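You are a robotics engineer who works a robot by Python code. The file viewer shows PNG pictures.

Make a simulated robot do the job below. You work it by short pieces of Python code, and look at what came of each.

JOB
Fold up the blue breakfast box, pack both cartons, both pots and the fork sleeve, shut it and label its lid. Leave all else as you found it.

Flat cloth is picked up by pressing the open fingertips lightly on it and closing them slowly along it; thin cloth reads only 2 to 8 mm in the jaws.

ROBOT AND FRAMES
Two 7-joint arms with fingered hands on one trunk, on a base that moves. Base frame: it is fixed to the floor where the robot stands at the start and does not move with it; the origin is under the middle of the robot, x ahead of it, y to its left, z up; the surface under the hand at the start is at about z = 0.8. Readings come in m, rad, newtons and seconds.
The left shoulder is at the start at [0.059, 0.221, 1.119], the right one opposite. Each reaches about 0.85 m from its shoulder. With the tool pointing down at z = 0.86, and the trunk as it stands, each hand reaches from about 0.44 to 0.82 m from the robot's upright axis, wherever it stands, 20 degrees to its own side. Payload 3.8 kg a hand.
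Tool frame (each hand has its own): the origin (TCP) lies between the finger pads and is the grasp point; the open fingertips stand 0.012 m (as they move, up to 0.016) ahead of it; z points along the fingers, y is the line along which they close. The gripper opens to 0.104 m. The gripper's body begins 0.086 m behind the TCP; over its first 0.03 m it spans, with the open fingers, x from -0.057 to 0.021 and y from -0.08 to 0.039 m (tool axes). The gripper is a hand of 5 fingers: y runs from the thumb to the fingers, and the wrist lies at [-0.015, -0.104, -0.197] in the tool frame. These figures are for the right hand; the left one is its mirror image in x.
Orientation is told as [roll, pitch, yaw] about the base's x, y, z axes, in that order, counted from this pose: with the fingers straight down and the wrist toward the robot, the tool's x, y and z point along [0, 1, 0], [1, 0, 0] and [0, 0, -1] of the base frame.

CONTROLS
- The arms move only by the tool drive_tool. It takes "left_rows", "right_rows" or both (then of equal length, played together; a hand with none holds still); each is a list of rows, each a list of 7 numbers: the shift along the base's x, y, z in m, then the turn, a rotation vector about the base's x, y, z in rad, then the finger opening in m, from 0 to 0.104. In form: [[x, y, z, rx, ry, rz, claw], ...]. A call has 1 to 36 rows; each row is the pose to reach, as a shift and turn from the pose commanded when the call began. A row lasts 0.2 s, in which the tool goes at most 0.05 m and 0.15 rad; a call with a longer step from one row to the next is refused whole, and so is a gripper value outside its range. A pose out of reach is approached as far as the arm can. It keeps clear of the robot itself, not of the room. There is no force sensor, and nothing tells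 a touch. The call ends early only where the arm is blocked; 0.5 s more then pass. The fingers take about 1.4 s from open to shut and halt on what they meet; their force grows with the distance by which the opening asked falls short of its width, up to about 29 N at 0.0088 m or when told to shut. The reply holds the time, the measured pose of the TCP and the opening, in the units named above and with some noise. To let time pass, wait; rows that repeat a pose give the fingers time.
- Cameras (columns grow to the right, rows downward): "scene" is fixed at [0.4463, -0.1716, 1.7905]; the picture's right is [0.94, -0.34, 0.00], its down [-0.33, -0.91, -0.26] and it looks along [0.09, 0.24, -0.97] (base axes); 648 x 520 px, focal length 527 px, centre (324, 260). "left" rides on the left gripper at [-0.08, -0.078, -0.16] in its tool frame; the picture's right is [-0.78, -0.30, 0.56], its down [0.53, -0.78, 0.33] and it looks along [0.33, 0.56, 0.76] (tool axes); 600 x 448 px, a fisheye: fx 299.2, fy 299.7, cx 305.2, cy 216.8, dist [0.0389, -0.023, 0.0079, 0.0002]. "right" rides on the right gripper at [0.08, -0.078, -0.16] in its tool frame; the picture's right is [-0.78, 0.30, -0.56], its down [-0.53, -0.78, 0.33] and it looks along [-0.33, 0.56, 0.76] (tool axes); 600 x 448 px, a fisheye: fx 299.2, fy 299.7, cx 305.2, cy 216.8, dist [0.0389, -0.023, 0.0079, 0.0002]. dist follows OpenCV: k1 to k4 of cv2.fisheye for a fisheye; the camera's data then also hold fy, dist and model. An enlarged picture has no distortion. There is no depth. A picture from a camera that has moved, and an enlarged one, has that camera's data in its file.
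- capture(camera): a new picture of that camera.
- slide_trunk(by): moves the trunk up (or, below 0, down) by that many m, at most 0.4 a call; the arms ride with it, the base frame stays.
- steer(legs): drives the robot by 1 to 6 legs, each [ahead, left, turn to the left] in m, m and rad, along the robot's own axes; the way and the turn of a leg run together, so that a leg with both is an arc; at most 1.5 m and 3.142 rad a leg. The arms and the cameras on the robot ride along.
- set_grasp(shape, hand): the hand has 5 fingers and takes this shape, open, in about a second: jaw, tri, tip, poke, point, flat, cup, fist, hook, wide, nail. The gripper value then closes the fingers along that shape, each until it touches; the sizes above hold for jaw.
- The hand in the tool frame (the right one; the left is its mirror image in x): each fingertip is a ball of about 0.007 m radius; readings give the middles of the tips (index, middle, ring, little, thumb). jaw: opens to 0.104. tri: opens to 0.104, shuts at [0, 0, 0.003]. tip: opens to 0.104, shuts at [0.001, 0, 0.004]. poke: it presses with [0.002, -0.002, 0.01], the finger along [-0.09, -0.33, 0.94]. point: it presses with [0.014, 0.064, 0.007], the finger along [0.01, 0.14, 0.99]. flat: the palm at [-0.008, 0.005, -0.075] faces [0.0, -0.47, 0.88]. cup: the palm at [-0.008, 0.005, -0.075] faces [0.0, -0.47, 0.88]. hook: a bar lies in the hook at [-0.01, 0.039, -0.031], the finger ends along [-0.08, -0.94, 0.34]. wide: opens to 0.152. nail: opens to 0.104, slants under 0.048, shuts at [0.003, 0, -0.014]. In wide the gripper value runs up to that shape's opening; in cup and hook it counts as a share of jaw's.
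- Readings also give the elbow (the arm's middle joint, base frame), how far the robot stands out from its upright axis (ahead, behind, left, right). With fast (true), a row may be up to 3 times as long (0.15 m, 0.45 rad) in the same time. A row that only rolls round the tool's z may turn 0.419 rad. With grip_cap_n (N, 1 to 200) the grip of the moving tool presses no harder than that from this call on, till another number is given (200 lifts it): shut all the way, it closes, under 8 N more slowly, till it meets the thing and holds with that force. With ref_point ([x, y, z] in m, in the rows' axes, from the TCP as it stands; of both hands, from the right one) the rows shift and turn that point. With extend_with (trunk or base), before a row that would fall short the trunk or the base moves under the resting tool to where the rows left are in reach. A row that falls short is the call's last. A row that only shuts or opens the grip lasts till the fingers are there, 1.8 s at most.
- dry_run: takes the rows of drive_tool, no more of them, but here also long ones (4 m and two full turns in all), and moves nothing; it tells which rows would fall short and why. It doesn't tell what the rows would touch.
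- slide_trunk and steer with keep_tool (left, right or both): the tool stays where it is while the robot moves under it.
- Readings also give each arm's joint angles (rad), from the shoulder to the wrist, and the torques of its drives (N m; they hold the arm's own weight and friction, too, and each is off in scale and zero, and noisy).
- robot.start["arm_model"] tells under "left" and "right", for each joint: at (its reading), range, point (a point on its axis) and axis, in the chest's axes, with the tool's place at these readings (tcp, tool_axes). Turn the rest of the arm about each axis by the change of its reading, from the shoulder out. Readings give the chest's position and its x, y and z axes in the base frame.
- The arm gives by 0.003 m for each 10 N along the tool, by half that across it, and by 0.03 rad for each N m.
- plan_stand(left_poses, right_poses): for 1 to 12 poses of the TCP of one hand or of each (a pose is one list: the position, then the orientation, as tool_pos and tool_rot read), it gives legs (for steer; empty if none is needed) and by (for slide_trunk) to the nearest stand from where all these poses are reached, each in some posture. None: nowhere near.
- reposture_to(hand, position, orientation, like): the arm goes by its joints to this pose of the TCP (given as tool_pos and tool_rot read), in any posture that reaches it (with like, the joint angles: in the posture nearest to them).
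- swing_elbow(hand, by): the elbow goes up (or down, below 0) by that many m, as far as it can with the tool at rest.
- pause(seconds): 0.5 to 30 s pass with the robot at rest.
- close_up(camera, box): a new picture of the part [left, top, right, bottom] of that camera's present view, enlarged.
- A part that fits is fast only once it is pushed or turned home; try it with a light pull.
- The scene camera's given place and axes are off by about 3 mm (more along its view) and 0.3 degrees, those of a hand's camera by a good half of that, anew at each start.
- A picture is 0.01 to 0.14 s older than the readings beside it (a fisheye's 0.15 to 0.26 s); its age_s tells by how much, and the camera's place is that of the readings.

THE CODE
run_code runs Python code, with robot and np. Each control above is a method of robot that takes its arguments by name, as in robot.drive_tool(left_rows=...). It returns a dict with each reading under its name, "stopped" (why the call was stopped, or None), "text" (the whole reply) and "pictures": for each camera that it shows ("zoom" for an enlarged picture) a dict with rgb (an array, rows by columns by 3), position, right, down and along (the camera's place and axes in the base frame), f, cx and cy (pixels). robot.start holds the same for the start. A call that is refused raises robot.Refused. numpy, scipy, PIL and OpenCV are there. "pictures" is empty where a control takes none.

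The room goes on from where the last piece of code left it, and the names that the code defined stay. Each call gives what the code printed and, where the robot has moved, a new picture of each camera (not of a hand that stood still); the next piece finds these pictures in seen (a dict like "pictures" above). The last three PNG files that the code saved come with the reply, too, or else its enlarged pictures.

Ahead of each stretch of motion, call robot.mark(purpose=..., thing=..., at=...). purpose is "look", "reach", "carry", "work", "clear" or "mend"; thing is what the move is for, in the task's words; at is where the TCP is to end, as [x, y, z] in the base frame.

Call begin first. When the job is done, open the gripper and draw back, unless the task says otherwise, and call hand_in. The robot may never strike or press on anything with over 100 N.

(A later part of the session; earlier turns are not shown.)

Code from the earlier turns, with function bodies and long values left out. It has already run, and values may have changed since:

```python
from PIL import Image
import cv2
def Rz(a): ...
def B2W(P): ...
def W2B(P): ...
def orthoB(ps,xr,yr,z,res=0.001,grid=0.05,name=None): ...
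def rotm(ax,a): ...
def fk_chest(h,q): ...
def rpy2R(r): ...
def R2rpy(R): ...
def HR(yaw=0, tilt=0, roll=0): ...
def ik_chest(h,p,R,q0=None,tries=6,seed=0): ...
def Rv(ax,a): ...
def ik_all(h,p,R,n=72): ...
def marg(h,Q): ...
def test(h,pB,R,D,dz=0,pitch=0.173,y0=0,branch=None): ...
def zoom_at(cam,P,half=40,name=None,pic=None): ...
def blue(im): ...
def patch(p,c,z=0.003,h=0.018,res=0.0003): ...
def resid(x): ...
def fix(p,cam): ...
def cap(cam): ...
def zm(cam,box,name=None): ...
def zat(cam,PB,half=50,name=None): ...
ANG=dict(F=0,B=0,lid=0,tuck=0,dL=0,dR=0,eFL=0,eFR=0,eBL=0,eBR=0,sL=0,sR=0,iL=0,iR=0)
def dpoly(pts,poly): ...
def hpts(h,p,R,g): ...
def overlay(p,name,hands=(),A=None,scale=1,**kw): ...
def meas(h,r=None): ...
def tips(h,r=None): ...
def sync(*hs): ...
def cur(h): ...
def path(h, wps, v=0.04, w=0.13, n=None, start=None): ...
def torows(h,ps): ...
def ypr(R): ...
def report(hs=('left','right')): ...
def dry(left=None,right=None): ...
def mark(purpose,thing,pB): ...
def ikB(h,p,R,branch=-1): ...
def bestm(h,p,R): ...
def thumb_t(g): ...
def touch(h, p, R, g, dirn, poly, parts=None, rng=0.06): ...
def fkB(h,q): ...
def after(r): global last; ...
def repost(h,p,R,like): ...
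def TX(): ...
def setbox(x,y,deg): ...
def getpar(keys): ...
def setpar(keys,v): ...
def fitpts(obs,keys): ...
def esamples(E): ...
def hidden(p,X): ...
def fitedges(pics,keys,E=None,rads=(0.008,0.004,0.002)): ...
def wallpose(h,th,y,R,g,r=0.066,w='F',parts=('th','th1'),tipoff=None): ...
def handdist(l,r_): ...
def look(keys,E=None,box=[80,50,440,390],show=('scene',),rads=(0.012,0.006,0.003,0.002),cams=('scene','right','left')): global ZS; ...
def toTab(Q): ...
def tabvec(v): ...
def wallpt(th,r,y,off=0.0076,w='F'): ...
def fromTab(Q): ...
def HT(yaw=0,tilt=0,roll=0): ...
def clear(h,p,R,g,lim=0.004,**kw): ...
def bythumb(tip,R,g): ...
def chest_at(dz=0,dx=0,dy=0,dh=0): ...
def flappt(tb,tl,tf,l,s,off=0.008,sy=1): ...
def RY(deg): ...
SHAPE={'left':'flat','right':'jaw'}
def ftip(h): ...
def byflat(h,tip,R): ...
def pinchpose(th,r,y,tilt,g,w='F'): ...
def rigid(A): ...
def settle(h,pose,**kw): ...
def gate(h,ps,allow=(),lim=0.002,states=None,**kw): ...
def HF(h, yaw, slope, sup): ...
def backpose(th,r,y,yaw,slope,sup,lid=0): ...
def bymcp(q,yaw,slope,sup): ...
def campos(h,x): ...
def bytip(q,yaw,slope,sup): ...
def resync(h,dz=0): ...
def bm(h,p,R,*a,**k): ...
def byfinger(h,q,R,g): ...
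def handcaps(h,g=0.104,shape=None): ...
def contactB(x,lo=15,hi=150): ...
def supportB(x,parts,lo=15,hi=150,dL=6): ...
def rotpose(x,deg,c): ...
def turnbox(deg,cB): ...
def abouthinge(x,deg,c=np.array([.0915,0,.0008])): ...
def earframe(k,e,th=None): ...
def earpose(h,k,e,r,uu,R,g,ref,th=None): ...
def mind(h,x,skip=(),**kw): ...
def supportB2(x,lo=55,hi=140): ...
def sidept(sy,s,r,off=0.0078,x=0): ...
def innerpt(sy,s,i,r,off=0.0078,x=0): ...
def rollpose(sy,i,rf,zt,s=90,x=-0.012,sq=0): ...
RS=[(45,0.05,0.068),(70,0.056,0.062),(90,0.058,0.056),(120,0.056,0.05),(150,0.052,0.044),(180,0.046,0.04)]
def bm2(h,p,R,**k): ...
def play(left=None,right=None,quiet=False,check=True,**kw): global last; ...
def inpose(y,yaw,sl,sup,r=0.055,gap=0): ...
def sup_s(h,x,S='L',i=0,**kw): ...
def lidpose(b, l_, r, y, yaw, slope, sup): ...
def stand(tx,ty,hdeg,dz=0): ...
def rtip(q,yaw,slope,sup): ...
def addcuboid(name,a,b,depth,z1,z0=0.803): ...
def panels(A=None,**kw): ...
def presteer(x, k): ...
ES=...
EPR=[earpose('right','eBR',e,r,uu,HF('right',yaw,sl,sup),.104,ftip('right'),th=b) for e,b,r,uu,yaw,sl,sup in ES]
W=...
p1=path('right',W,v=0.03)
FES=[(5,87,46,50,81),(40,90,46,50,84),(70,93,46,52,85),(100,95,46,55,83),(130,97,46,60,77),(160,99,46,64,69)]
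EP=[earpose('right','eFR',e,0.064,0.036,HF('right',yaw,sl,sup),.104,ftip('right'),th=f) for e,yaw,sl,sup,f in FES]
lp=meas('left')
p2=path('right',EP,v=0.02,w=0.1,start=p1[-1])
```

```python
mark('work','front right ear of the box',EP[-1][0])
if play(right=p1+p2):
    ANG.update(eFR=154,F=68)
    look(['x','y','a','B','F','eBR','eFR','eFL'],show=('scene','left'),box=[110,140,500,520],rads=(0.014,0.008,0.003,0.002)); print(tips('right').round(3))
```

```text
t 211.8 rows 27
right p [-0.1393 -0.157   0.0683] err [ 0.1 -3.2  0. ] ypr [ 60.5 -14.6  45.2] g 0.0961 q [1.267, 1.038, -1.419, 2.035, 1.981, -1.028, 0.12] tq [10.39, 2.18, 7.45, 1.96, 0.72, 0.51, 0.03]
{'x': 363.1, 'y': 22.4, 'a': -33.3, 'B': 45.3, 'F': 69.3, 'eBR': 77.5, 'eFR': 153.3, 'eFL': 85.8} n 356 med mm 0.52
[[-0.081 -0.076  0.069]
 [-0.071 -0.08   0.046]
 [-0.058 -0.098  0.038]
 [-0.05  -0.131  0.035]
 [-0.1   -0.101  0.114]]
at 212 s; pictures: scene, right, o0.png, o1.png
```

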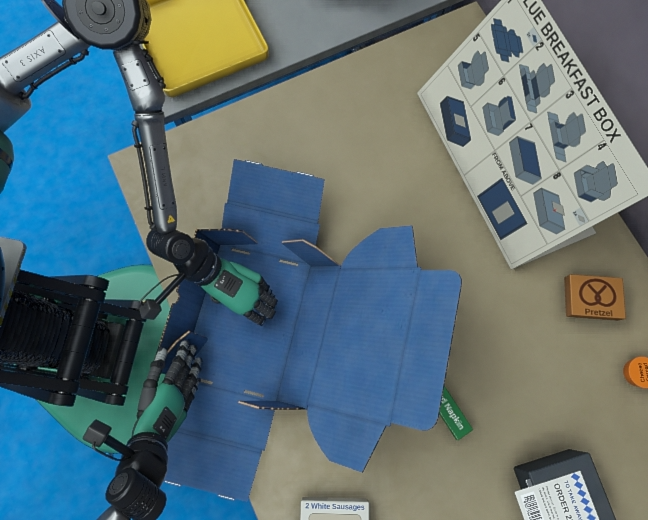

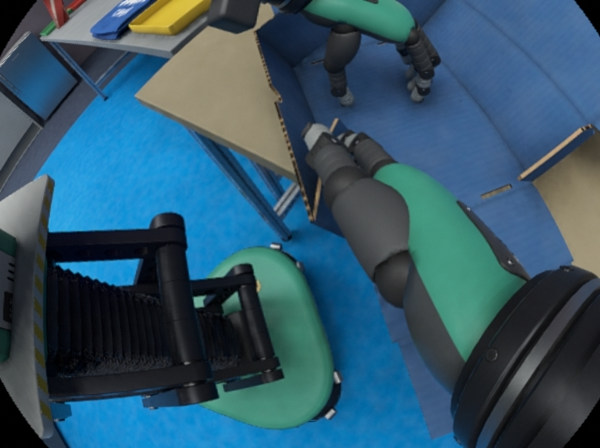

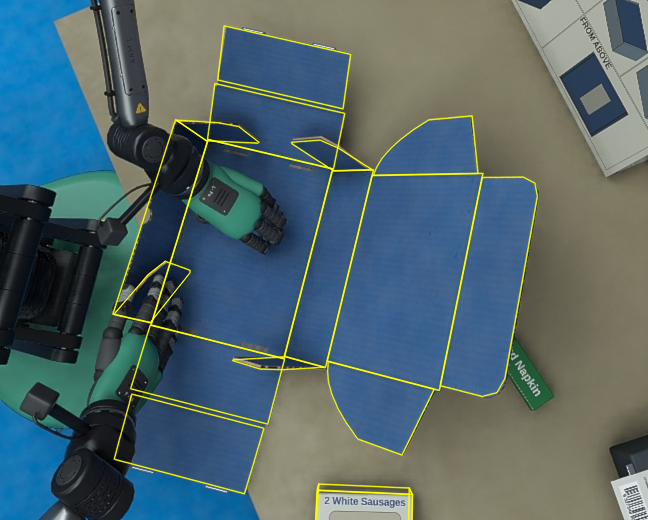

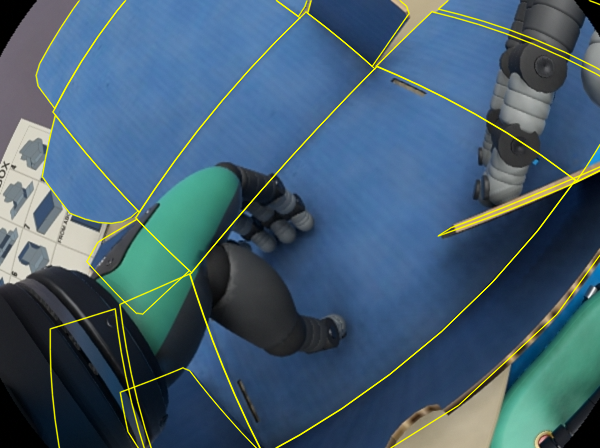

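```python
ANG.update(eFR=80,F=69,eFL=83,eBR=78,B=45.5)
R_=HF('right',66,44,45); push=lambda th,gap=0:(touch('right',wallpt(th,0.058,-0.1,0)-R_@ftip('right'),R_,.104,np.array([-np.sin(np.radians(th)),0,-np.cos(np.radians(th))]),panels(F=th)['F'],rng=0.06)+[-gap,0,0],R_,.104)
W=[rtip([-0.045,-0.11,0.056],97,46,60),rtip([-0.045,-0.175,0.066],90,46,54),rtip([-0.115,-0.185,0.066],78,45,48),rtip([-0.152,-0.14,0.06],68,44,45),push(69,0.012),push(93)+(0.014,)]
p1=path('right',W,v=0.028)
RUP=(np.array([0.045,-0.15,0.15]),HR(86,4,-6),.104)
W2=[(push(93)[0]+[-0.018,-0.004,0.025],R_,.104),(push(93)[0]+[0.0,-0.02,0.085],R_,.104),RUP]
p2=path('right',W2,v=0.035,start=p1[-1]); lp=meas('left')
print([(mind('right',x),handdist(lp,x)[0]) for x in p1]); print(clear('right',*p1[-1],lim=0.01,F=93)); print([(mind('right',x,F=88),handdist(lp,x)[0]) for x in p2]); dry(right=p1+p2)
```

```text
[((-0.01, 'eFR/ring1'), np.float64(0.058)), ((-0.009, 'eFR/mid1'), np.float64(0.075)), ((-0.008, 'eFR/mid'), np.float64(0.101)), ((0.018, 'eFR/idx'), np.float64(0.126)), ((0.024, 'eFR/idx'), np.float64(0.128)), ((0.031, 'eFR/idx'), np.float64(0.129)), ((0.04, 'eFR/idx'), np.float64(0.133)), ((0.042, 'F/idx'), np.float64(0.133)), ((0.035, 'eFR/mid'), np.float64(0.124)), ((0.029, 'eFR/mid'), np.float64(0.112)), ((0.021, 'F/mid'), np.float64(0.095)), ((0.009, 'F/mid'), np.float64(0.082)), ((-0.002, 'F/mid'), np.float64(0.074)), ((-0.008, 'F/idx'), np.float64(0.066)), ((-0.008, 'eFR/ring'), np.float64(0.061))]
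['F/ring -0', 'eFR/ring 2']
[((0.007, 'F/mid'), np.float64(0.06)), ((0.012, 'F/ring'), np.float64(0.05)), ((0.036, 'F/ring'), np.float64(0.038)), ((0.045, 'F/ring'), np.float64(0.034)), ((0.054, 'F/ring'), np.float64(0.028)), ((0.063, 'eFR/ring'), np.float64(0.025)), ((0.073, 'eFR/ring'), np.float64(0.027)), ((0.082, 'eFR/lit'), np.float64(0.034)), ((0.093, 'eFR/ring'), np.float64(0.04)), ((0.085, 'eBR/lit'), np.float64(0.047)), ((0.084, 'eBR/lit'), np.float64(0.062)), ((0.091, 'eBR/lit'), np.float64(0.083)), ((0.098, 'eBR/lit'), np.float64(0.086))]
28 right hand would fall short: row 8, 9, 10, 11, 12, 13, 14, 15, 16, 17, 18, 19, 20, 21 (row 8: joint 4 at its end (1 is at the shoulder); short by 0.003 m and 0.0 rad; another posture of the arm reaches the last pose; with extend_with the robot looks for a place from which the rows are in reach)
right fingertips at the last pose, as now bent (base frame): [[0.365, -0.044, 0.984], [0.388, -0.053, 0.979], [0.401, -0.071, 0.988], [0.402, -0.103, 0.999], [0.315, -0.06, 1.001]]
at 212 s; pictures: scene
```

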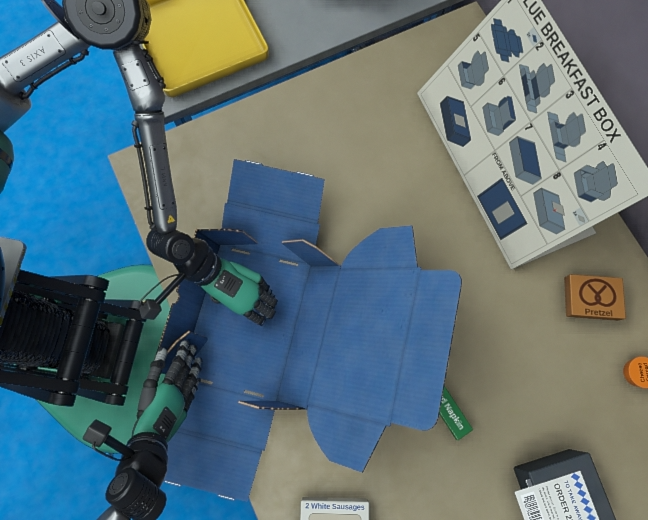

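```python
R_=HF('right',86,36,62)
W=[rtip([-0.045,-0.11,0.056],97,46,60),rtip([-0.045,-0.175,0.066],93,43,60),rtip([-0.115,-0.18,0.064],90,39,62),rtip([-0.148,-0.135,0.058],87,36,62),push(69,0.010),push(93)+(0.014,)]
p1=path('right',W,v=0.028)
W2=[(push(93)[0]+[-0.016,-0.012,0.02],R_,.104),(push(93)[0]+[0.0,-0.05,0.075],HF('right',88,40,50),.104),RUP]
p2=path('right',W2,v=0.035,start=p1[-1]); lp=meas('left')
print([(mind('right',x),float(handdist(lp,x)[0])) for x in p1]); print(clear('right',*p1[-1],lim=0.01,F=93),(p1[-1][0]+R_@ftip('right')).round(3)); print([(mind('right',x,F=88),float(handdist(lp,x)[0])) for x in p2]); dry(right=p1+p2)
```

```text
[((-0.01, 'eFR/ring1'), 0.058), ((-0.01, 'eFR/mid1'), 0.076), ((-0.009, 'eFR/mid'), 0.102), ((0.019, 'eFR/idx'), 0.128), ((0.025, 'eFR/idx'), 0.131), ((0.032, 'eFR/idx'), 0.131), ((0.038, 'iR/lit'), 0.132), ((0.034, 'F/mid'), 0.127), ((0.025, 'F/mid'), 0.113), ((0.019, 'F/mid'), 0.099), ((0.007, 'F/mid1'), 0.084), ((-0.004, 'F/mid'), 0.078), ((-0.009, 'F/ring'), 0.071), ((-0.009, 'eFR/ring'), 0.067)]
['F/ring -0', 'eFR/ring -0'] [-0.099 -0.1    0.059]
[((0.007, 'F/ring'), 0.071), ((0.013, 'F/ring'), 0.064), ((0.037, 'F/ring'), 0.064), ((0.047, 'F/ring'), 0.061), ((0.054, 'F/ring'), 0.056), ((0.061, 'eFR/ring'), 0.053), ((0.067, 'eFR/ring'), 0.052), ((0.075, 'eFR/ring'), 0.055), ((0.083, 'eBR/lit'), 0.064), ((0.076, 'eBR/lit'), 0.074), ((0.086, 'eBR/lit'), 0.085), ((0.098, 'eBR/lit'), 0.086)]
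26 every row is in reach
right fingertips at the last pose, as now bent (base frame): [[0.365, -0.044, 0.984], [0.388, -0.053, 0.979], [0.401, -0.071, 0.988], [0.402, -0.103, 0.999], [0.315, -0.06, 1.001]]
at 212 s; pictures: scene
```

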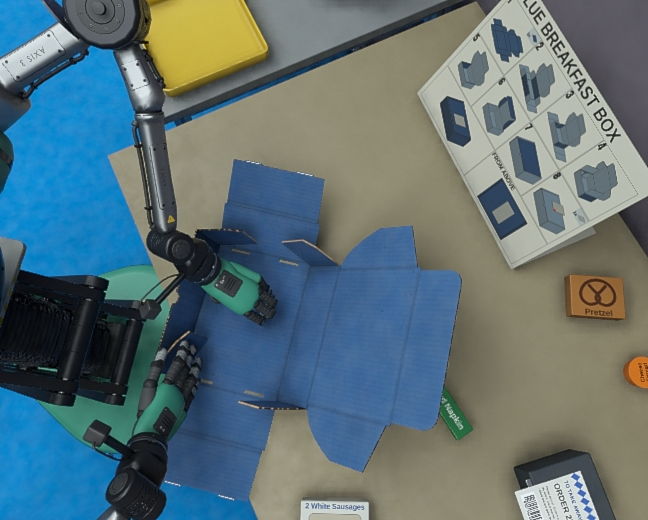

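```python
mark('work','front wall of the box',p1[-1][0])
if play(right=p1+p2):
    mark('reach','back right ear of the box',RUP[0])
    after(robot.set_grasp(shape='jaw',hand='right')); SHAPE['right']='jaw'
    ANG.update(F=81)
    look(['x','y','a','B','F','eBR','eFR','eFL','eBL','sL','iL'],show=('scene','right','left'),box=[110,140,500,520],rads=(0.012,0.006,0.003,0.002)); report()
```

```text
t 217.6 rows 26
right p [ 0.0476 -0.1508  0.1467] err [ 2.6 -0.8 -3.3] ypr [86.   3.8 -5.8] g 0.0 q [1.464, 0.834, -1.253, 1.785, 1.728, -1.073, -0.609] tq [13.43, 1.14, 8.46, 1.27, 0.31, 0.88, 0.21]
{'x': 363.2, 'y': 20.7, 'a': -32.1, 'B': 45.1, 'F': 83.2, 'eBR': 79.6, 'eFR': 77.3, 'eFL': 81.1, 'eBL': 81.5, 'sL': 33.0, 'iL': 8.9} n 497 med mm 0.42
left p [-0.009   0.0198  0.01  ] err [ 3.4 -2.1  4.8] ypr [-15.9   0.6   0.1] g 0.0619 q [-1.037, 2.396, 0.726, 2.169, 0.632, -0.754, 1.599] tq [6.73, 1.62, 2.47, 0.44, 0.24, 0.06, -0.21]
right p [ 0.0422 -0.1499  0.1485] err [ 1.2 -0.5 -1.5] ypr [84.7  3.7 -5.8] g 0.097 q [1.463, 0.838, -1.253, 1.791, 1.728, -1.072, -0.607] tq [14.15, 0.93, 8.62, 0.87, 0.27, 0.74, 0.15]
at 219 s; pictures: scene, right, o0.png, o1.png, o2.png
```

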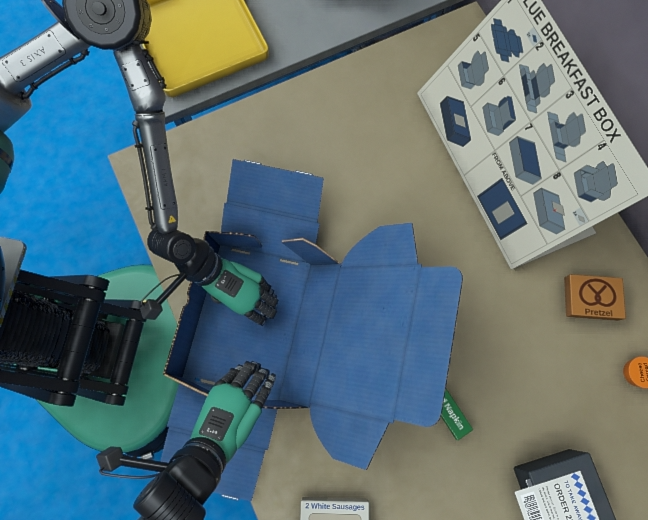

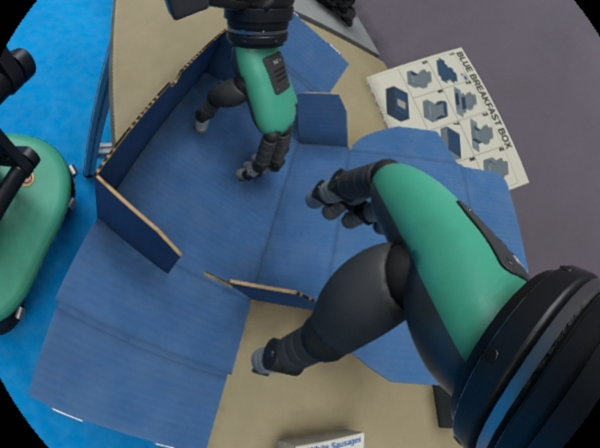

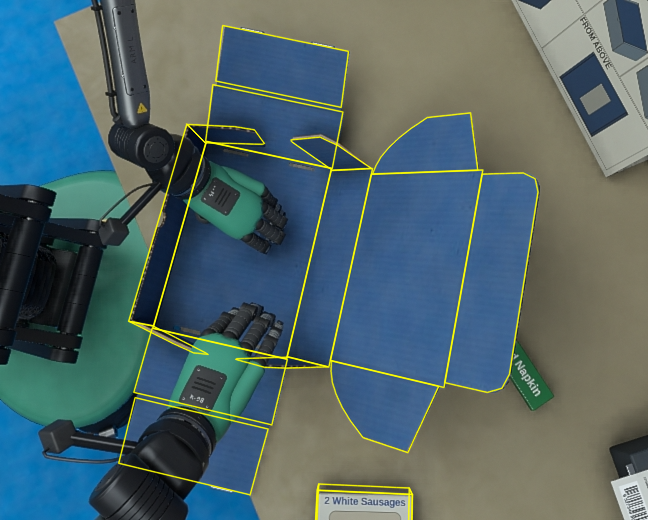

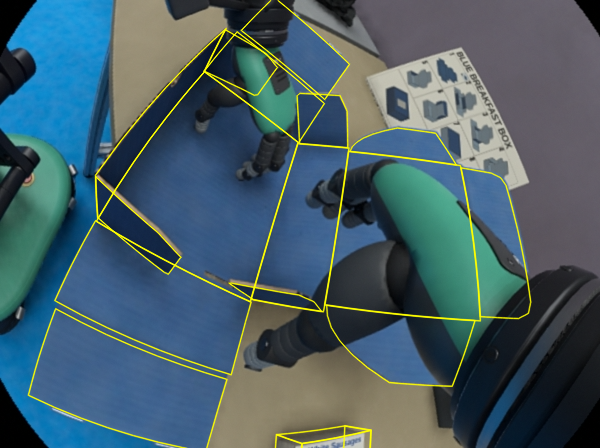

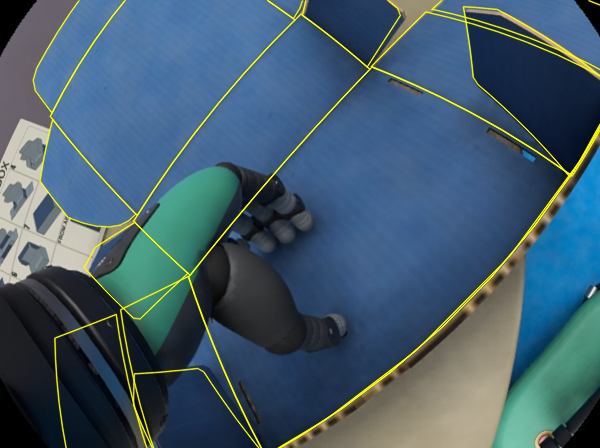

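```python
ANG.update(eBR=81)
def earpinch(b,e,R,g,v_=0.069,u_=0.028):
    o,u,v,out=earframe('eBR',e,b); return (o+v*v_+u*u_-R@[0,0,0.003],R,g)
GS=[(45,81,HR(92,5,8)),(60,86,HR(89,5,2)),(76,95,HR(85,4,-5)),(88,104,HR(81,3,-10)),(92,107,HR(80,3,-12))]
GP=[earpinch(b,e,R,0.0) for b,e,R in GS]; lp=meas('left')
for (b,e,R),x in zip(GS,GP): print(x[0].round(4),clear('right',*x,lim=0.015,B=b,eBR=e),handdist(lp,x),bm2('right',*x[:2]))
x0=(GP[0][0],GP[0][1],0.045)
p1=path('right',[(x0[0]+[0,0,0.055],x0[1],0.06),x0+(0.022,)],v=0.03); print([mind('right',x) for x in p1])
p2=path('right',GP[1:],v=0.012,w=0.08,start=GP[0]); dry(right=p1+[GP[0]]+p2)
```

```text
[ 0.0635 -0.141   0.0717] ['eBR/th -9'] (np.float64(0.105), 'idx1', 'idx1') 0.81
[ 0.046  -0.1351  0.0625] ['eBR/th -9'] (np.float64(0.092), 'idx1', 'idx1') 0.94
[ 0.0313 -0.1242  0.0476] ['eBR/th -9'] (np.float64(0.077), 'idx1', 'idx1') 0.74
[ 0.025  -0.1134  0.0341] ['eFR/th2 11', 'eBR/th -9'] (np.float64(0.064), 'idx1', 'mid1') 0.64
[ 0.0239 -0.1099  0.0294] ['base/idx 15', 'eFR/th2 9', 'B/lit1 12', 'eBR/th -9', 'lid/lit1 12'] (np.float64(0.06), 'idx1', 'mid1') 0.62
[(0.059, 'eBR/mid'), (0.052, 'eBR/mid'), (0.039, 'eBR/th'), (0.029, 'eBR/th'), (0.023, 'eBR/th'), (0.02, 'eBR/lit'), (0.018, 'eBR/lit')]
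15 every row is in reach
right fingertips at the last pose, as now bent (base frame): [[0.36, -0.04, 0.832], [0.373, -0.05, 0.835], [0.385, -0.06, 0.842], [0.391, -0.071, 0.864], [0.286, -0.13, 0.83]]
at 221 s; pictures: scene
```

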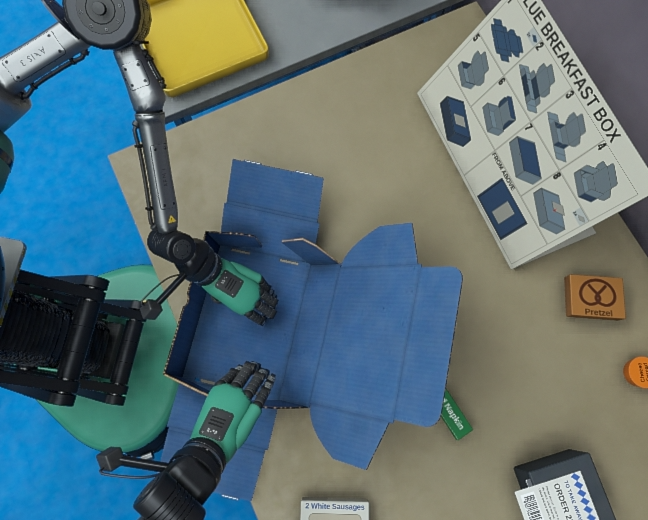

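```python
mark('reach','back right ear of the box',GP[0][0])
if play(right=p1+[GP[0]]):
    look(['x','y','a','B','eBR'],show=('right','left'),box=[110,140,500,520],rads=(0.008,0.003,0.002))
    T=tips('right'); o,u,v,out=earframe('eBR',ANG['eBR']); print(np.c_[(T-o)@v,(T-o)@u,(T-o)@out].round(4))
```

```text
t 226.1 rows 8
right p [ 0.0642 -0.1409  0.0723] err [0.6 0.1 0.6] ypr [92.5  4.8  7.8] g 0.0 q [1.367, 0.592, -1.264, 1.321, 1.93, -1.255, -0.955] tq [15.98, 2.25, 8.0, 0.4, 0.15, 0.3, 0.18]
{'x': 362.1, 'y': 20.9, 'a': -32.8, 'B': 43.1, 'eBR': 80.8} n 458 med mm 0.59
[[ 0.0712  0.0253 -0.0068]
 [ 0.0581  0.036  -0.006 ]
 [ 0.0472  0.0473 -0.0073]
 [ 0.0423  0.0674 -0.0059]
 [ 0.0683  0.0295  0.005 ]]
at 226 s; pictures: scene, right, o0.png, o1.png
```

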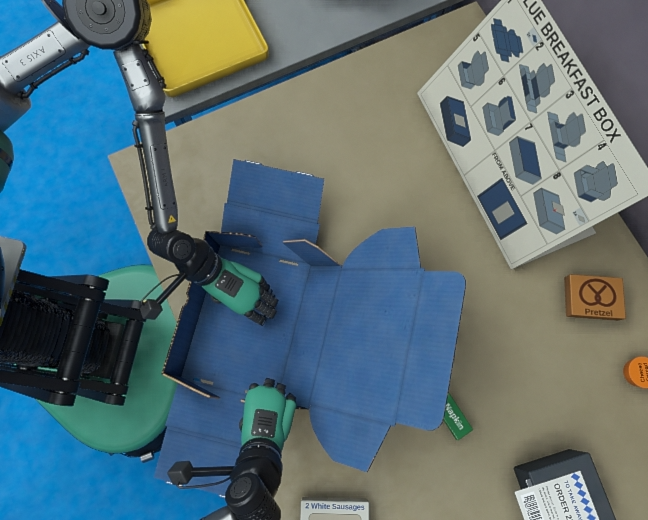

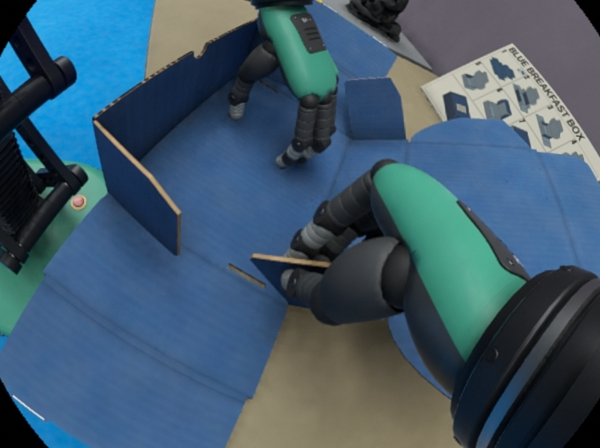

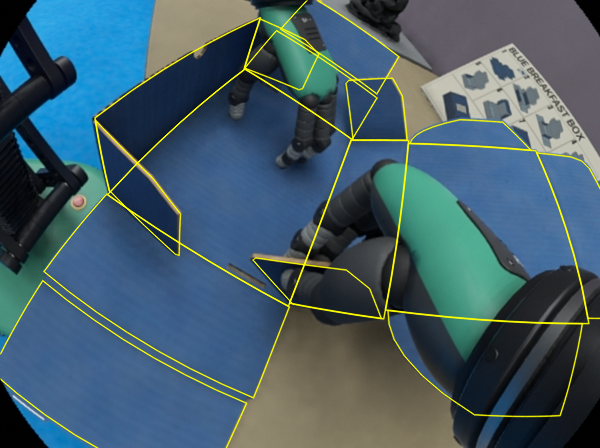

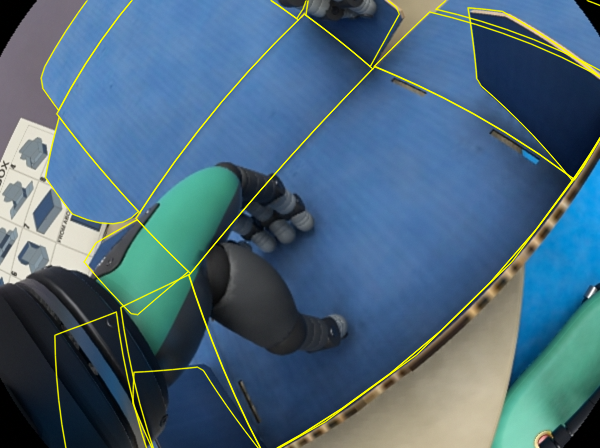

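```python
c=cur('right'); pc=c[0]+c[1]@[0,0,0.003]; v_,u_=(pc-o)@v,(pc-o)@u; print(v_,u_)
GP=[earpinch(b,e,R,0.0,v_,u_) for b,e,R in GS[1:]]
mark('work','back wall of the box held upright',GP[-1][0])
if play(right=path('right',GP,v=0.011,w=0.07)):
    ANG.update(B=90,eBR=106,eBL=85)
    look(['x','y','a','B','eBR','eBL','lid'],show=('scene','right','left'),box=[110,140,500,520],rads=(0.01,0.006,0.003,0.002))
    T=tips('right'); o,u,v,out=earframe('eBR',ANG['eBR']); print(np.c_[(T-o)@v,(T-o)@u,(T-o)@out].round(4))
```

```text
0.0678619632586826 0.027714869988082768
t 228.3 rows 8
right p [ 0.025  -0.1095  0.033 ] err [-0.1  0.7  3.8] ypr [ 80.4   2.9 -12.3] g 0.0 q [1.318, 0.787, -1.44, 1.892, 1.251, -0.787, -0.319] tq [10.4, 3.85, 6.07, -0.95, -0.59, -0.01, 0.12]
{'x': 361.8, 'y': 21.1, 'a': -33.3, 'B': 91.3, 'eBR': 109.2, 'eBL': 82.7, 'lid': -5.7} n 349 med mm 0.6
[[ 0.0751  0.0285 -0.0046]
 [ 0.0565  0.0331 -0.0059]
 [ 0.0422  0.0395 -0.0066]
 [ 0.0289  0.0551 -0.0072]
 [ 0.0686  0.0307  0.0067]]
at 228 s; pictures: scene, right, o0.png, o1.png, o2.png
```

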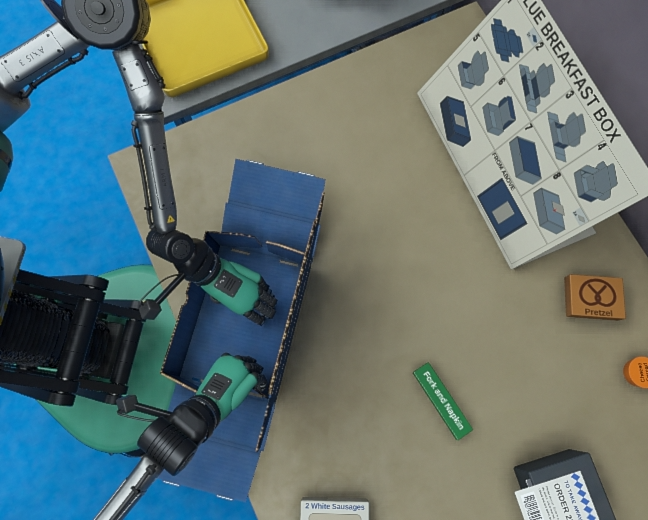

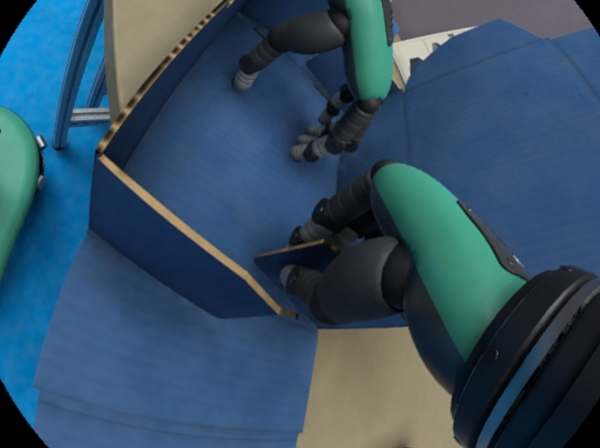

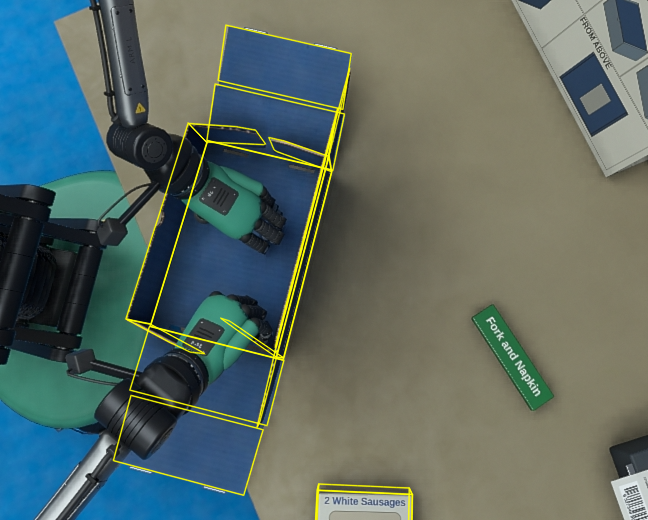

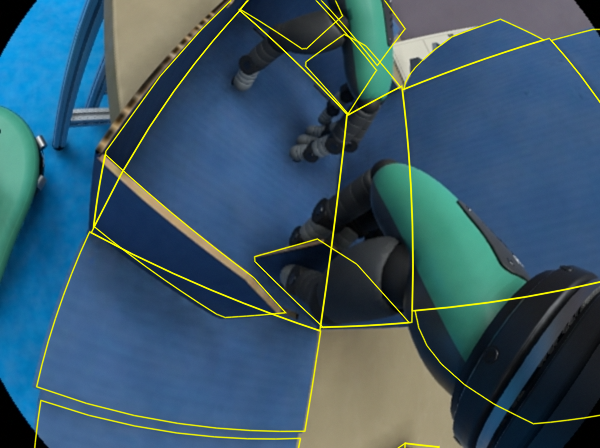

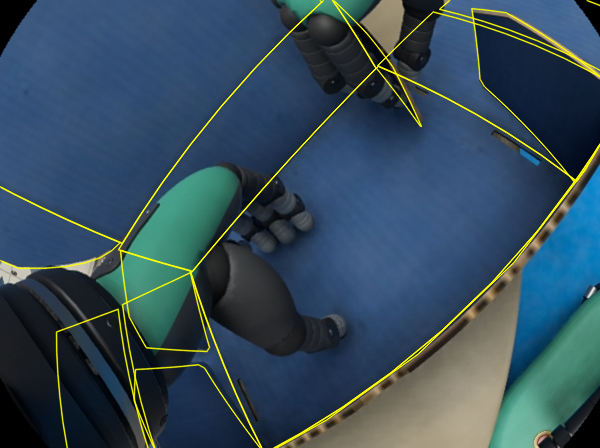

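```python
import matplotlib; matplotlib.use('Agg'); import matplotlib.pyplot as plt
```

```text
Traceback (most recent call last):
  File "code162", line 1, in <module>
    import matplotlib; matplotlib.use('Agg'); import matplotlib.pyplot as plt
    ^^^^^^^^^^^^^^^^^
ModuleNotFoundError: No module named 'matplotlib'
at 228 s; pictures: none, as the robot has not moved
```

```python
def sidepoly(s,i):
    d=lambda a:np.stack([np.cos(np.radians(a)),np.sin(np.radians(a))],-1)
    p0=np.array([.133,.0008])+0*d(s); p1=p0+d(s)*.0835; p2=p1+d(s+i/2)*.006; p3=p2+d(s+i)*.0805
    return p0,p1,p2,p3
SG,IG=np.meshgrid(np.arange(0,92,1.5),np.arange(0,184,2.),indexing='ij'); SP_=sidepoly(SG.ravel(),IG.ravel())
def simside(h,x,s0=33,i0=6):
    N,Q,rr=hpts(h,*x[:3]); sy=1 if h=='left' else -1; m=(np.abs(Q[:,0])<0.092); Q2=np.c_[Q[m,1]*sy,Q[m,2]]; rr=rr[m]; N=np.array(N)[m]
    D=[];Sg=[]
    for a,b in ((SP_[0],SP_[1]),(SP_[2],SP_[3])):
        e=b-a; L=np.linalg.norm(e,axis=1)[:,None]; e=e/L; w=Q2[None]-a[:,None]; t=(w*e[:,None]).sum(-1); sd=w[...,0]*e[:,None,1]-w[...,1]*e[:,None,0]
        tc=np.clip(t,0,L); D.append(np.hypot(t-tc,sd)); Sg.append(np.where((t>=0)&(t<=L),np.sign(sd),1))
    near=np.argmin(D,0); d=np.where(near==0,D[0]*Sg[0],D[1]*Sg[1])-rr[None]-.0008
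    ok=(d.min(1)>-0.0012); s=SG.ravel(); i=IG.ravel()
    Us=np.where(s>s0,0.42*(s-s0)**2,0.5*(s-s0)**2) if s0>5 else np.where(s<14,.5*s**2,98+0.2215*(s**2-196)+7.8*(s-14)); a=np.maximum(i-i0,0)/2; Ui=2*np.where(a<14,.5*a**2,98+0.2215*(a**2-196)+7.8*(a-14))
    if not ok.any(): return None
    j=np.argmin(np.where(ok,Us+Ui+0.01*np.abs(i-i0),1e9)); c=[(str(N[k]),'si'[near[j,k]]) for k in np.argsort(d[j])[:8] if d[j,k]<0.0015]
    return s[j],i[j],sorted(set(c))
def drawside(h,xs,name,**k):
    n=len(xs); W_=200; im=np.full((W_*((n+4)//5),W_*5+250,3),255,np.uint8); sy=1 if h=='left' else -1
    for j,x in enumerate(xs):
        o=np.array([250*(j%5),W_*(j//5)]); f=lambda y,z:tuple((o+[(y-0.03)*750,W_-10-z*750]).round().astype(int).tolist()); r=simside(h,x,**k)
        cv2.line(im,f(0.03,0),f(0.35,0),(0,0,0),1); cv2.line(im,f(.13,0),f(.13,.08),(0,160,0),1)
        for nme,a,b,rad in handcaps(h,x[2]):
            if nme in('wrist','cam','boom','flange'): continue
            A=x[0]+x[1]@a;B=x[0]+x[1]@b; cv2.line(im,f(A[1]*sy,A[2]),f(B[1]*sy,B[2]),(255,170,170) if nme[:2]!='th' else (255,120,60),int(rad*1500))
        if r:
            P=sidepoly(np.array(r[0]),np.array(r[1]))
            for a,b in zip(P,P[1:]): cv2.line(im,f(*a),f(*b),(0,0,255),2)
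            cv2.putText(im,'%d s%d i%d'%(j,r[0],r[1]),(int(o[0])+5,int(o[1])+15),0,0.45,(0,0,0))
    Image.fromarray(im).save(name)
def thumbpose(sy,y,z,tilt,g,x=0.0,yaw=90):
    R=HR(-yaw*sy,tilt); return (np.array([x,sy*y,z])-R@thumb_t(g),R,g)
print(thumb_t(0.04),thumb_t(0))
WP=[thumbpose(1,0.30,0.02,45,0.0,-0.02,76),thumbpose(1,0.245,0.022,45,0.0,-0.01,80),thumbpose(1,0.205,0.04,50,0.0,0,84),thumbpose(1,0.172,0.058,56,0.012,0,86),thumbpose(1,0.150,0.064,58,0.034,0.003,88),thumbpose(1,0.140,0.066,55,0.054,0.003,88)]+[rollpose(1,*s,x=0.003) for s in RS[1:]]
ps=path('left',WP[1:],v=0.016,w=0.1,start=WP[0]); print(len(ps))
for j,x in enumerate(ps): print(j,simside('left',x),bm2('left',*x[:2]),mind('left',x,skip=('sL','iL','eFL','eBL')))
drawside('left',ps,'z1.png')
```

```text
[ 0.    -0.028  0.003] [ 0.    -0.008  0.003]
25
0 (np.float64(33.0), np.float64(6.0), []) 0.31 (0.019, 'table/th')
1 (np.float64(33.0), np.float64(6.0), []) 0.33 (0.019, 'table/th')
2 (np.float64(33.0), np.float64(6.0), [('idx1', 'i'), ('lit1', 'i'), ('mid1', 'i')]) 0.35 (0.02, 'table/th')
3 (np.float64(36.0), np.float64(8.0), [('lit1', 'i'), ('mid1', 'i')]) 0.36 (0.021, 'table/th')
4 (np.float64(40.5), np.float64(10.0), [('idx1', 'i'), ('lit1', 'i'), ('mid1', 'i'), ('ring1', 'i')]) 0.35 (0.024, 'table/th')
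5 (np.float64(46.5), np.float64(12.0), [('idx1', 'i'), ('lit1', 'i'), ('mid', 'i'), ('mid1', 'i'), ('ring1', 'i')]) 0.34 (0.031, 'table/th1')
6 (np.float64(54.0), np.float64(12.0), [('idx1', 'i'), ('mid', 'i'), ('mid1', 'i'), ('ring1', 'i')]) 0.34 (0.036, 'table/wrist')
7 (np.float64(61.5), np.float64(18.0), [('idx', 'i'), ('idx', 's'), ('mid', 'i'), ('mid', 's'), ('mid1', 'i')]) 0.35 (0.036, 'table/wrist')
8 (np.float64(73.5), np.float64(6.0), [('idx', 's')]) 0.34 (0.036, 'table/wrist')
9 (np.float64(84.0), np.float64(6.0), [('idx', 's'), ('mid', 's')]) 0.33 (0.037, 'dL/lit1')
10 (np.float64(91.5), np.float64(36.0), [('idx', 'i'), ('mid', 'i')]) 0.34 (0.035, 'dL/lit1')
11 (np.float64(91.5), np.float64(48.0), [('idx', 'i'), ('mid', 'i')]) 0.36 (0.034, 'dL/lit1')
12 (np.float64(91.5), np.float64(52.0), [('idx', 'i'), ('mid', 'i'), ('th', 's')]) 0.4 (0.034, 'dL/lit1')
13 (np.float64(91.5), np.float64(58.0), [('idx', 'i'), ('mid', 'i'), ('th', 's')]) 0.46 (0.034, 'dL/lit1')
14 (np.float64(91.5), np.float64(66.0), [('idx', 'i'), ('mid', 'i'), ('th', 's')]) 0.5 (0.033, 'dL/lit1')
15 (np.float64(90.0), np.float64(76.0), [('idx', 'i'), ('mid', 'i'), ('th', 's')]) 0.53 (0.033, 'dL/lit1')
16 (np.float64(3.0), np.float64(116.0), []) 0.61 (0.033, 'dL/lit1')
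17 (np.float64(1.5), np.float64(118.0), []) 0.61 (0.033, 'dL/lit1')
18 (np.float64(3.0), np.float64(122.0), []) 0.68 (0.032, 'lid/lit1')
19 (np.float64(0.0), np.float64(122.0), []) 0.73 (0.032, 'lid/lit1')
20 (np.float64(0.0), np.float64(124.0), []) 0.74 (0.031, 'lid/lit1')
21 (np.float64(0.0), np.float64(128.0), []) 0.79 (0.031, 'dL/wrist')
22 (np.float64(0.0), np.float64(132.0), []) 0.84 (0.027, 'dL/wrist')
23 (np.float64(0.0), np.float64(134.0), []) 0.84 (0.026, 'dL/wrist')
24 (np.float64(0.0), np.float64(138.0), []) 0.83 (0.026, 'dL/wrist')
at 228 s; pictures: z1.png
```

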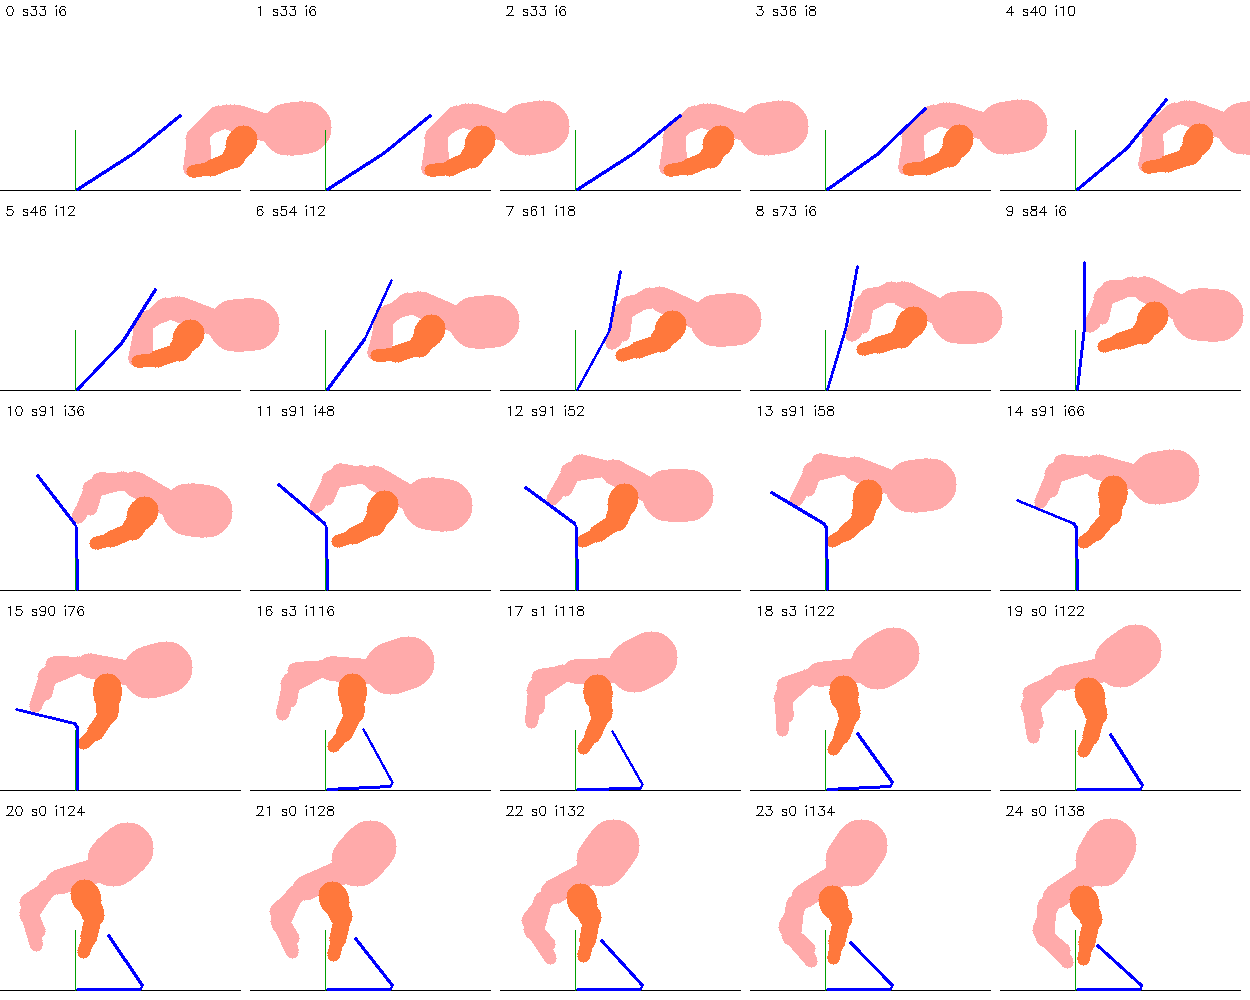

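```python
ANG.update(sL=33,iL=8,lid=-4)
c=cur('left'); cr=cur('right')
WL=[(c[0]+[0,0.003,0.06],c[1],0.055),(np.array([-0.02,0.08,0.14]),HR(-30,8),0.04),(np.array([-0.03,0.2,0.155]),HR(-52,22),0.02),(np.array([-0.03,0.305,0.11]),HR(-70,38),0.0),thumbpose(1,0.305,0.035,44,0.0,-0.025,75),thumbpose(1,0.275,0.022,45,0.0,-0.015,78)]
p1=path('left',WL,v=0.04,w=0.13); rp=meas('right')
print([(mind('left',x),float(handdist(x,rp)[0])) for x in p1])
p2=path('left',WP[1:6],v=0.014,w=0.09,start=p1[-1])
pr=[(cr[0]-[0,0,0.0025],cr[1],0.0)]
dry(left=p1+p2,right=pr); print(len(p1),len(p2))
```

```text
[((0.012, 'base/th'), 0.062), ((0.028, 'lid/lit1'), 0.065), ((0.033, 'lid/lit1'), 0.079), ((0.04, 'lid/lit1'), 0.11), ((0.045, 'lid/lit1'), 0.139), ((0.048, 'eFL/th'), 0.171), ((0.057, 'dL/lit1'), 0.206), ((0.062, 'dL/lit1'), 0.241), ((0.044, 'iL/th'), 0.276), ((0.022, 'iL/th'), 0.316), ((0.02, 'iL/idx'), 0.349), ((0.02, 'iL/idx'), 0.362), ((0.021, 'iL/idx1'), 0.361), ((0.023, 'iL/idx1'), 0.351), ((0.012, 'iL/lit1'), 0.33)]
29 every row is in reach
left fingertips at the last pose, as now bent (base frame): [[0.414, 0.103, 0.929], [0.429, 0.094, 0.929], [0.444, 0.088, 0.932], [0.461, 0.088, 0.937], [0.442, 0.138, 0.866]]
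right fingertips at the last pose, as now bent (base frame): [[0.324, -0.077, 0.826], [0.336, -0.09, 0.831], [0.345, -0.102, 0.838], [0.354, -0.112, 0.853], [0.319, -0.089, 0.828]]
15 14
at 228 s; pictures: scene
```

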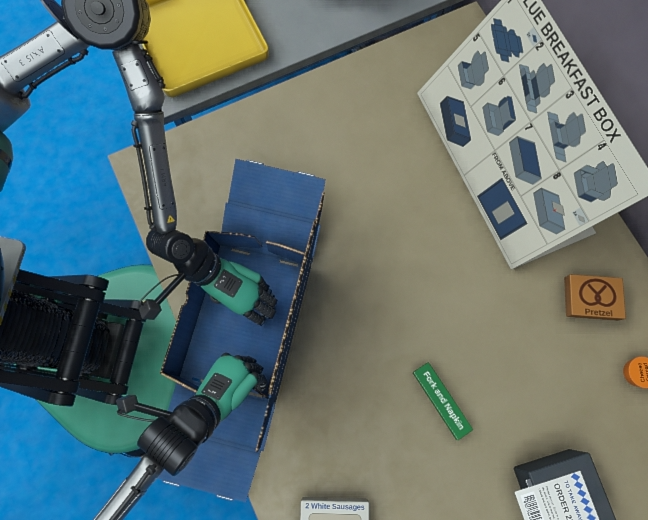

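```python
mark('reach','left side wall of the box',p1[-1][0])
if play(left=p1,right=pr):
    look(['x','y','a','B','F','eBR','eBL','eFL','sL','iL','lid'],show=('scene','left'),box=[110,140,500,520],rads=(0.008,0.003,0.002)); print(tips('left').round(3))
```

```text
t 232.7 rows 15
left p [-0.0145  0.2711  0.0289] err [-0.3 -0.4 -0.9] ypr [-78.3  44.9   0.3] g 0.0 q [0.658, 0.949, -0.497, 0.888, 2.478, -1.695, -1.85] tq [9.79, 10.56, 5.93, 2.85, 1.19, -0.17, -0.02]
right p [ 0.0283 -0.1099  0.0291] err [1.9 0.  2.4] ypr [ 80.7   2.8 -12.2] g 0.0002 q [1.307, 0.787, -1.44, 1.887, 1.244, -0.782, -0.321] tq [11.38, 1.52, 6.72, 0.49, -0.09, 0.38, 0.16]
{'x': 362.3, 'y': 17.0, 'a': -32.9, 'B': 98.1, 'F': 82.7, 'eBR': 108.3, 'eBL': 86.4, 'eFL': 80.8, 'sL': 29.3, 'iL': 10.0, 'lid': -11.2} n 432 med mm 0.77
[[-0.02   0.266  0.029]
 [-0.005  0.272  0.029]
 [ 0.011  0.276  0.029]
 [ 0.026  0.288  0.042]
 [-0.015  0.272  0.029]]
at 233 s; pictures: scene, right, left, o0.png, o1.png
```

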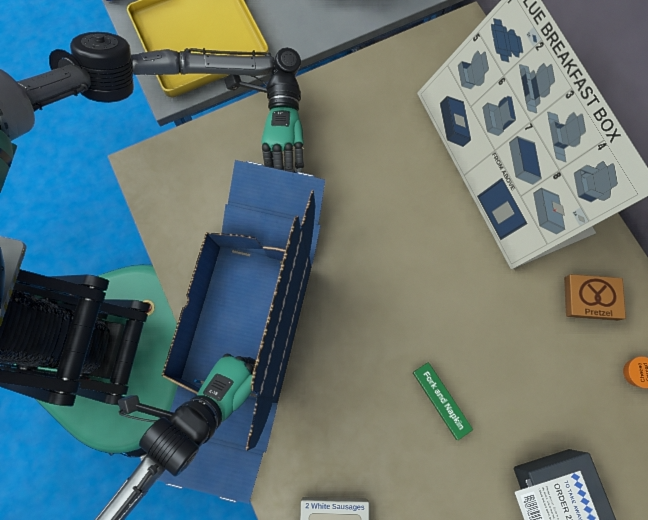

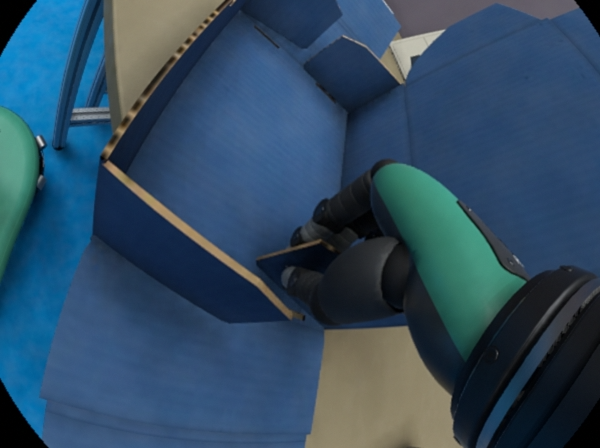

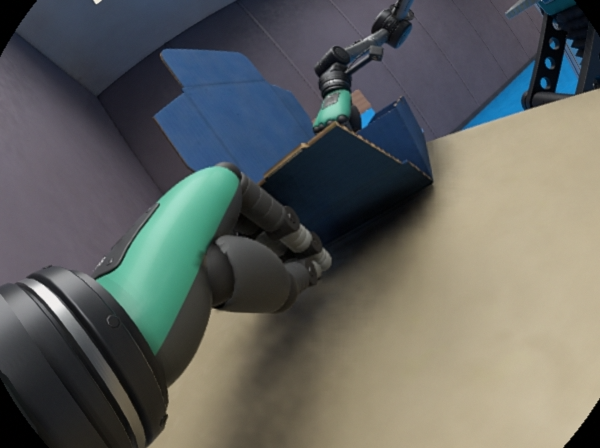

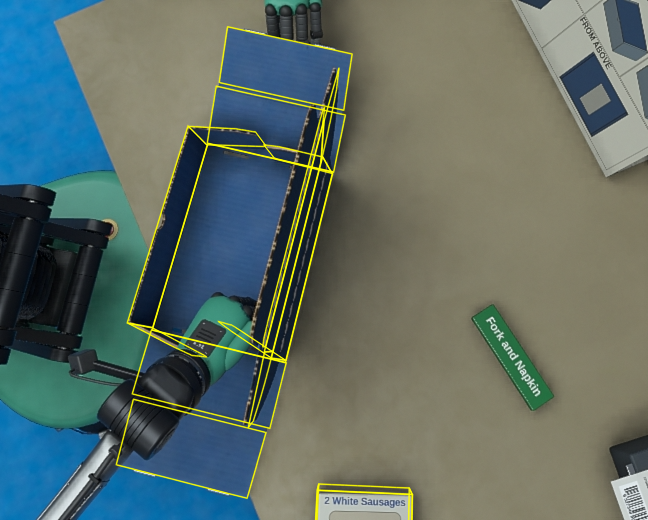

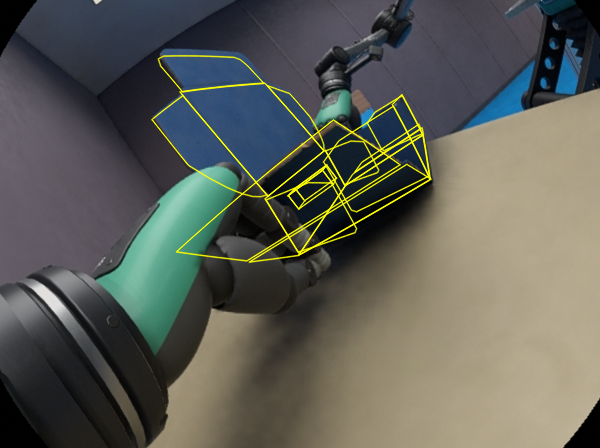

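```python
ANG.update(B=96,lid=-1,tuck=0)
look(['x','y','a','B','F','eBR','eBL','eFL','eFR','sL','iL','lid','roll','pitch','dz','sR'],show=('scene','left','right'),box=[110,140,500,520],rads=(0.008,0.004,0.002))
zm('right',[230,200,370,340],'z1.png')
```

```text
{'x': 363.1, 'y': 17.3, 'a': -32.9, 'B': 91.9, 'F': 82.9, 'eBR': 109.1, 'eBL': 89.4, 'eFL': 81.2, 'eFR': 76.8, 'sL': 31.1, 'iL': 6.2, 'lid': -0.7, 'roll': -0.0, 'pitch': -0.8, 'dz': -0.4, 'sR': 1.5} n 475 med mm 0.37
at 236 s; pictures: o1.png, o2.png, z1.png
```

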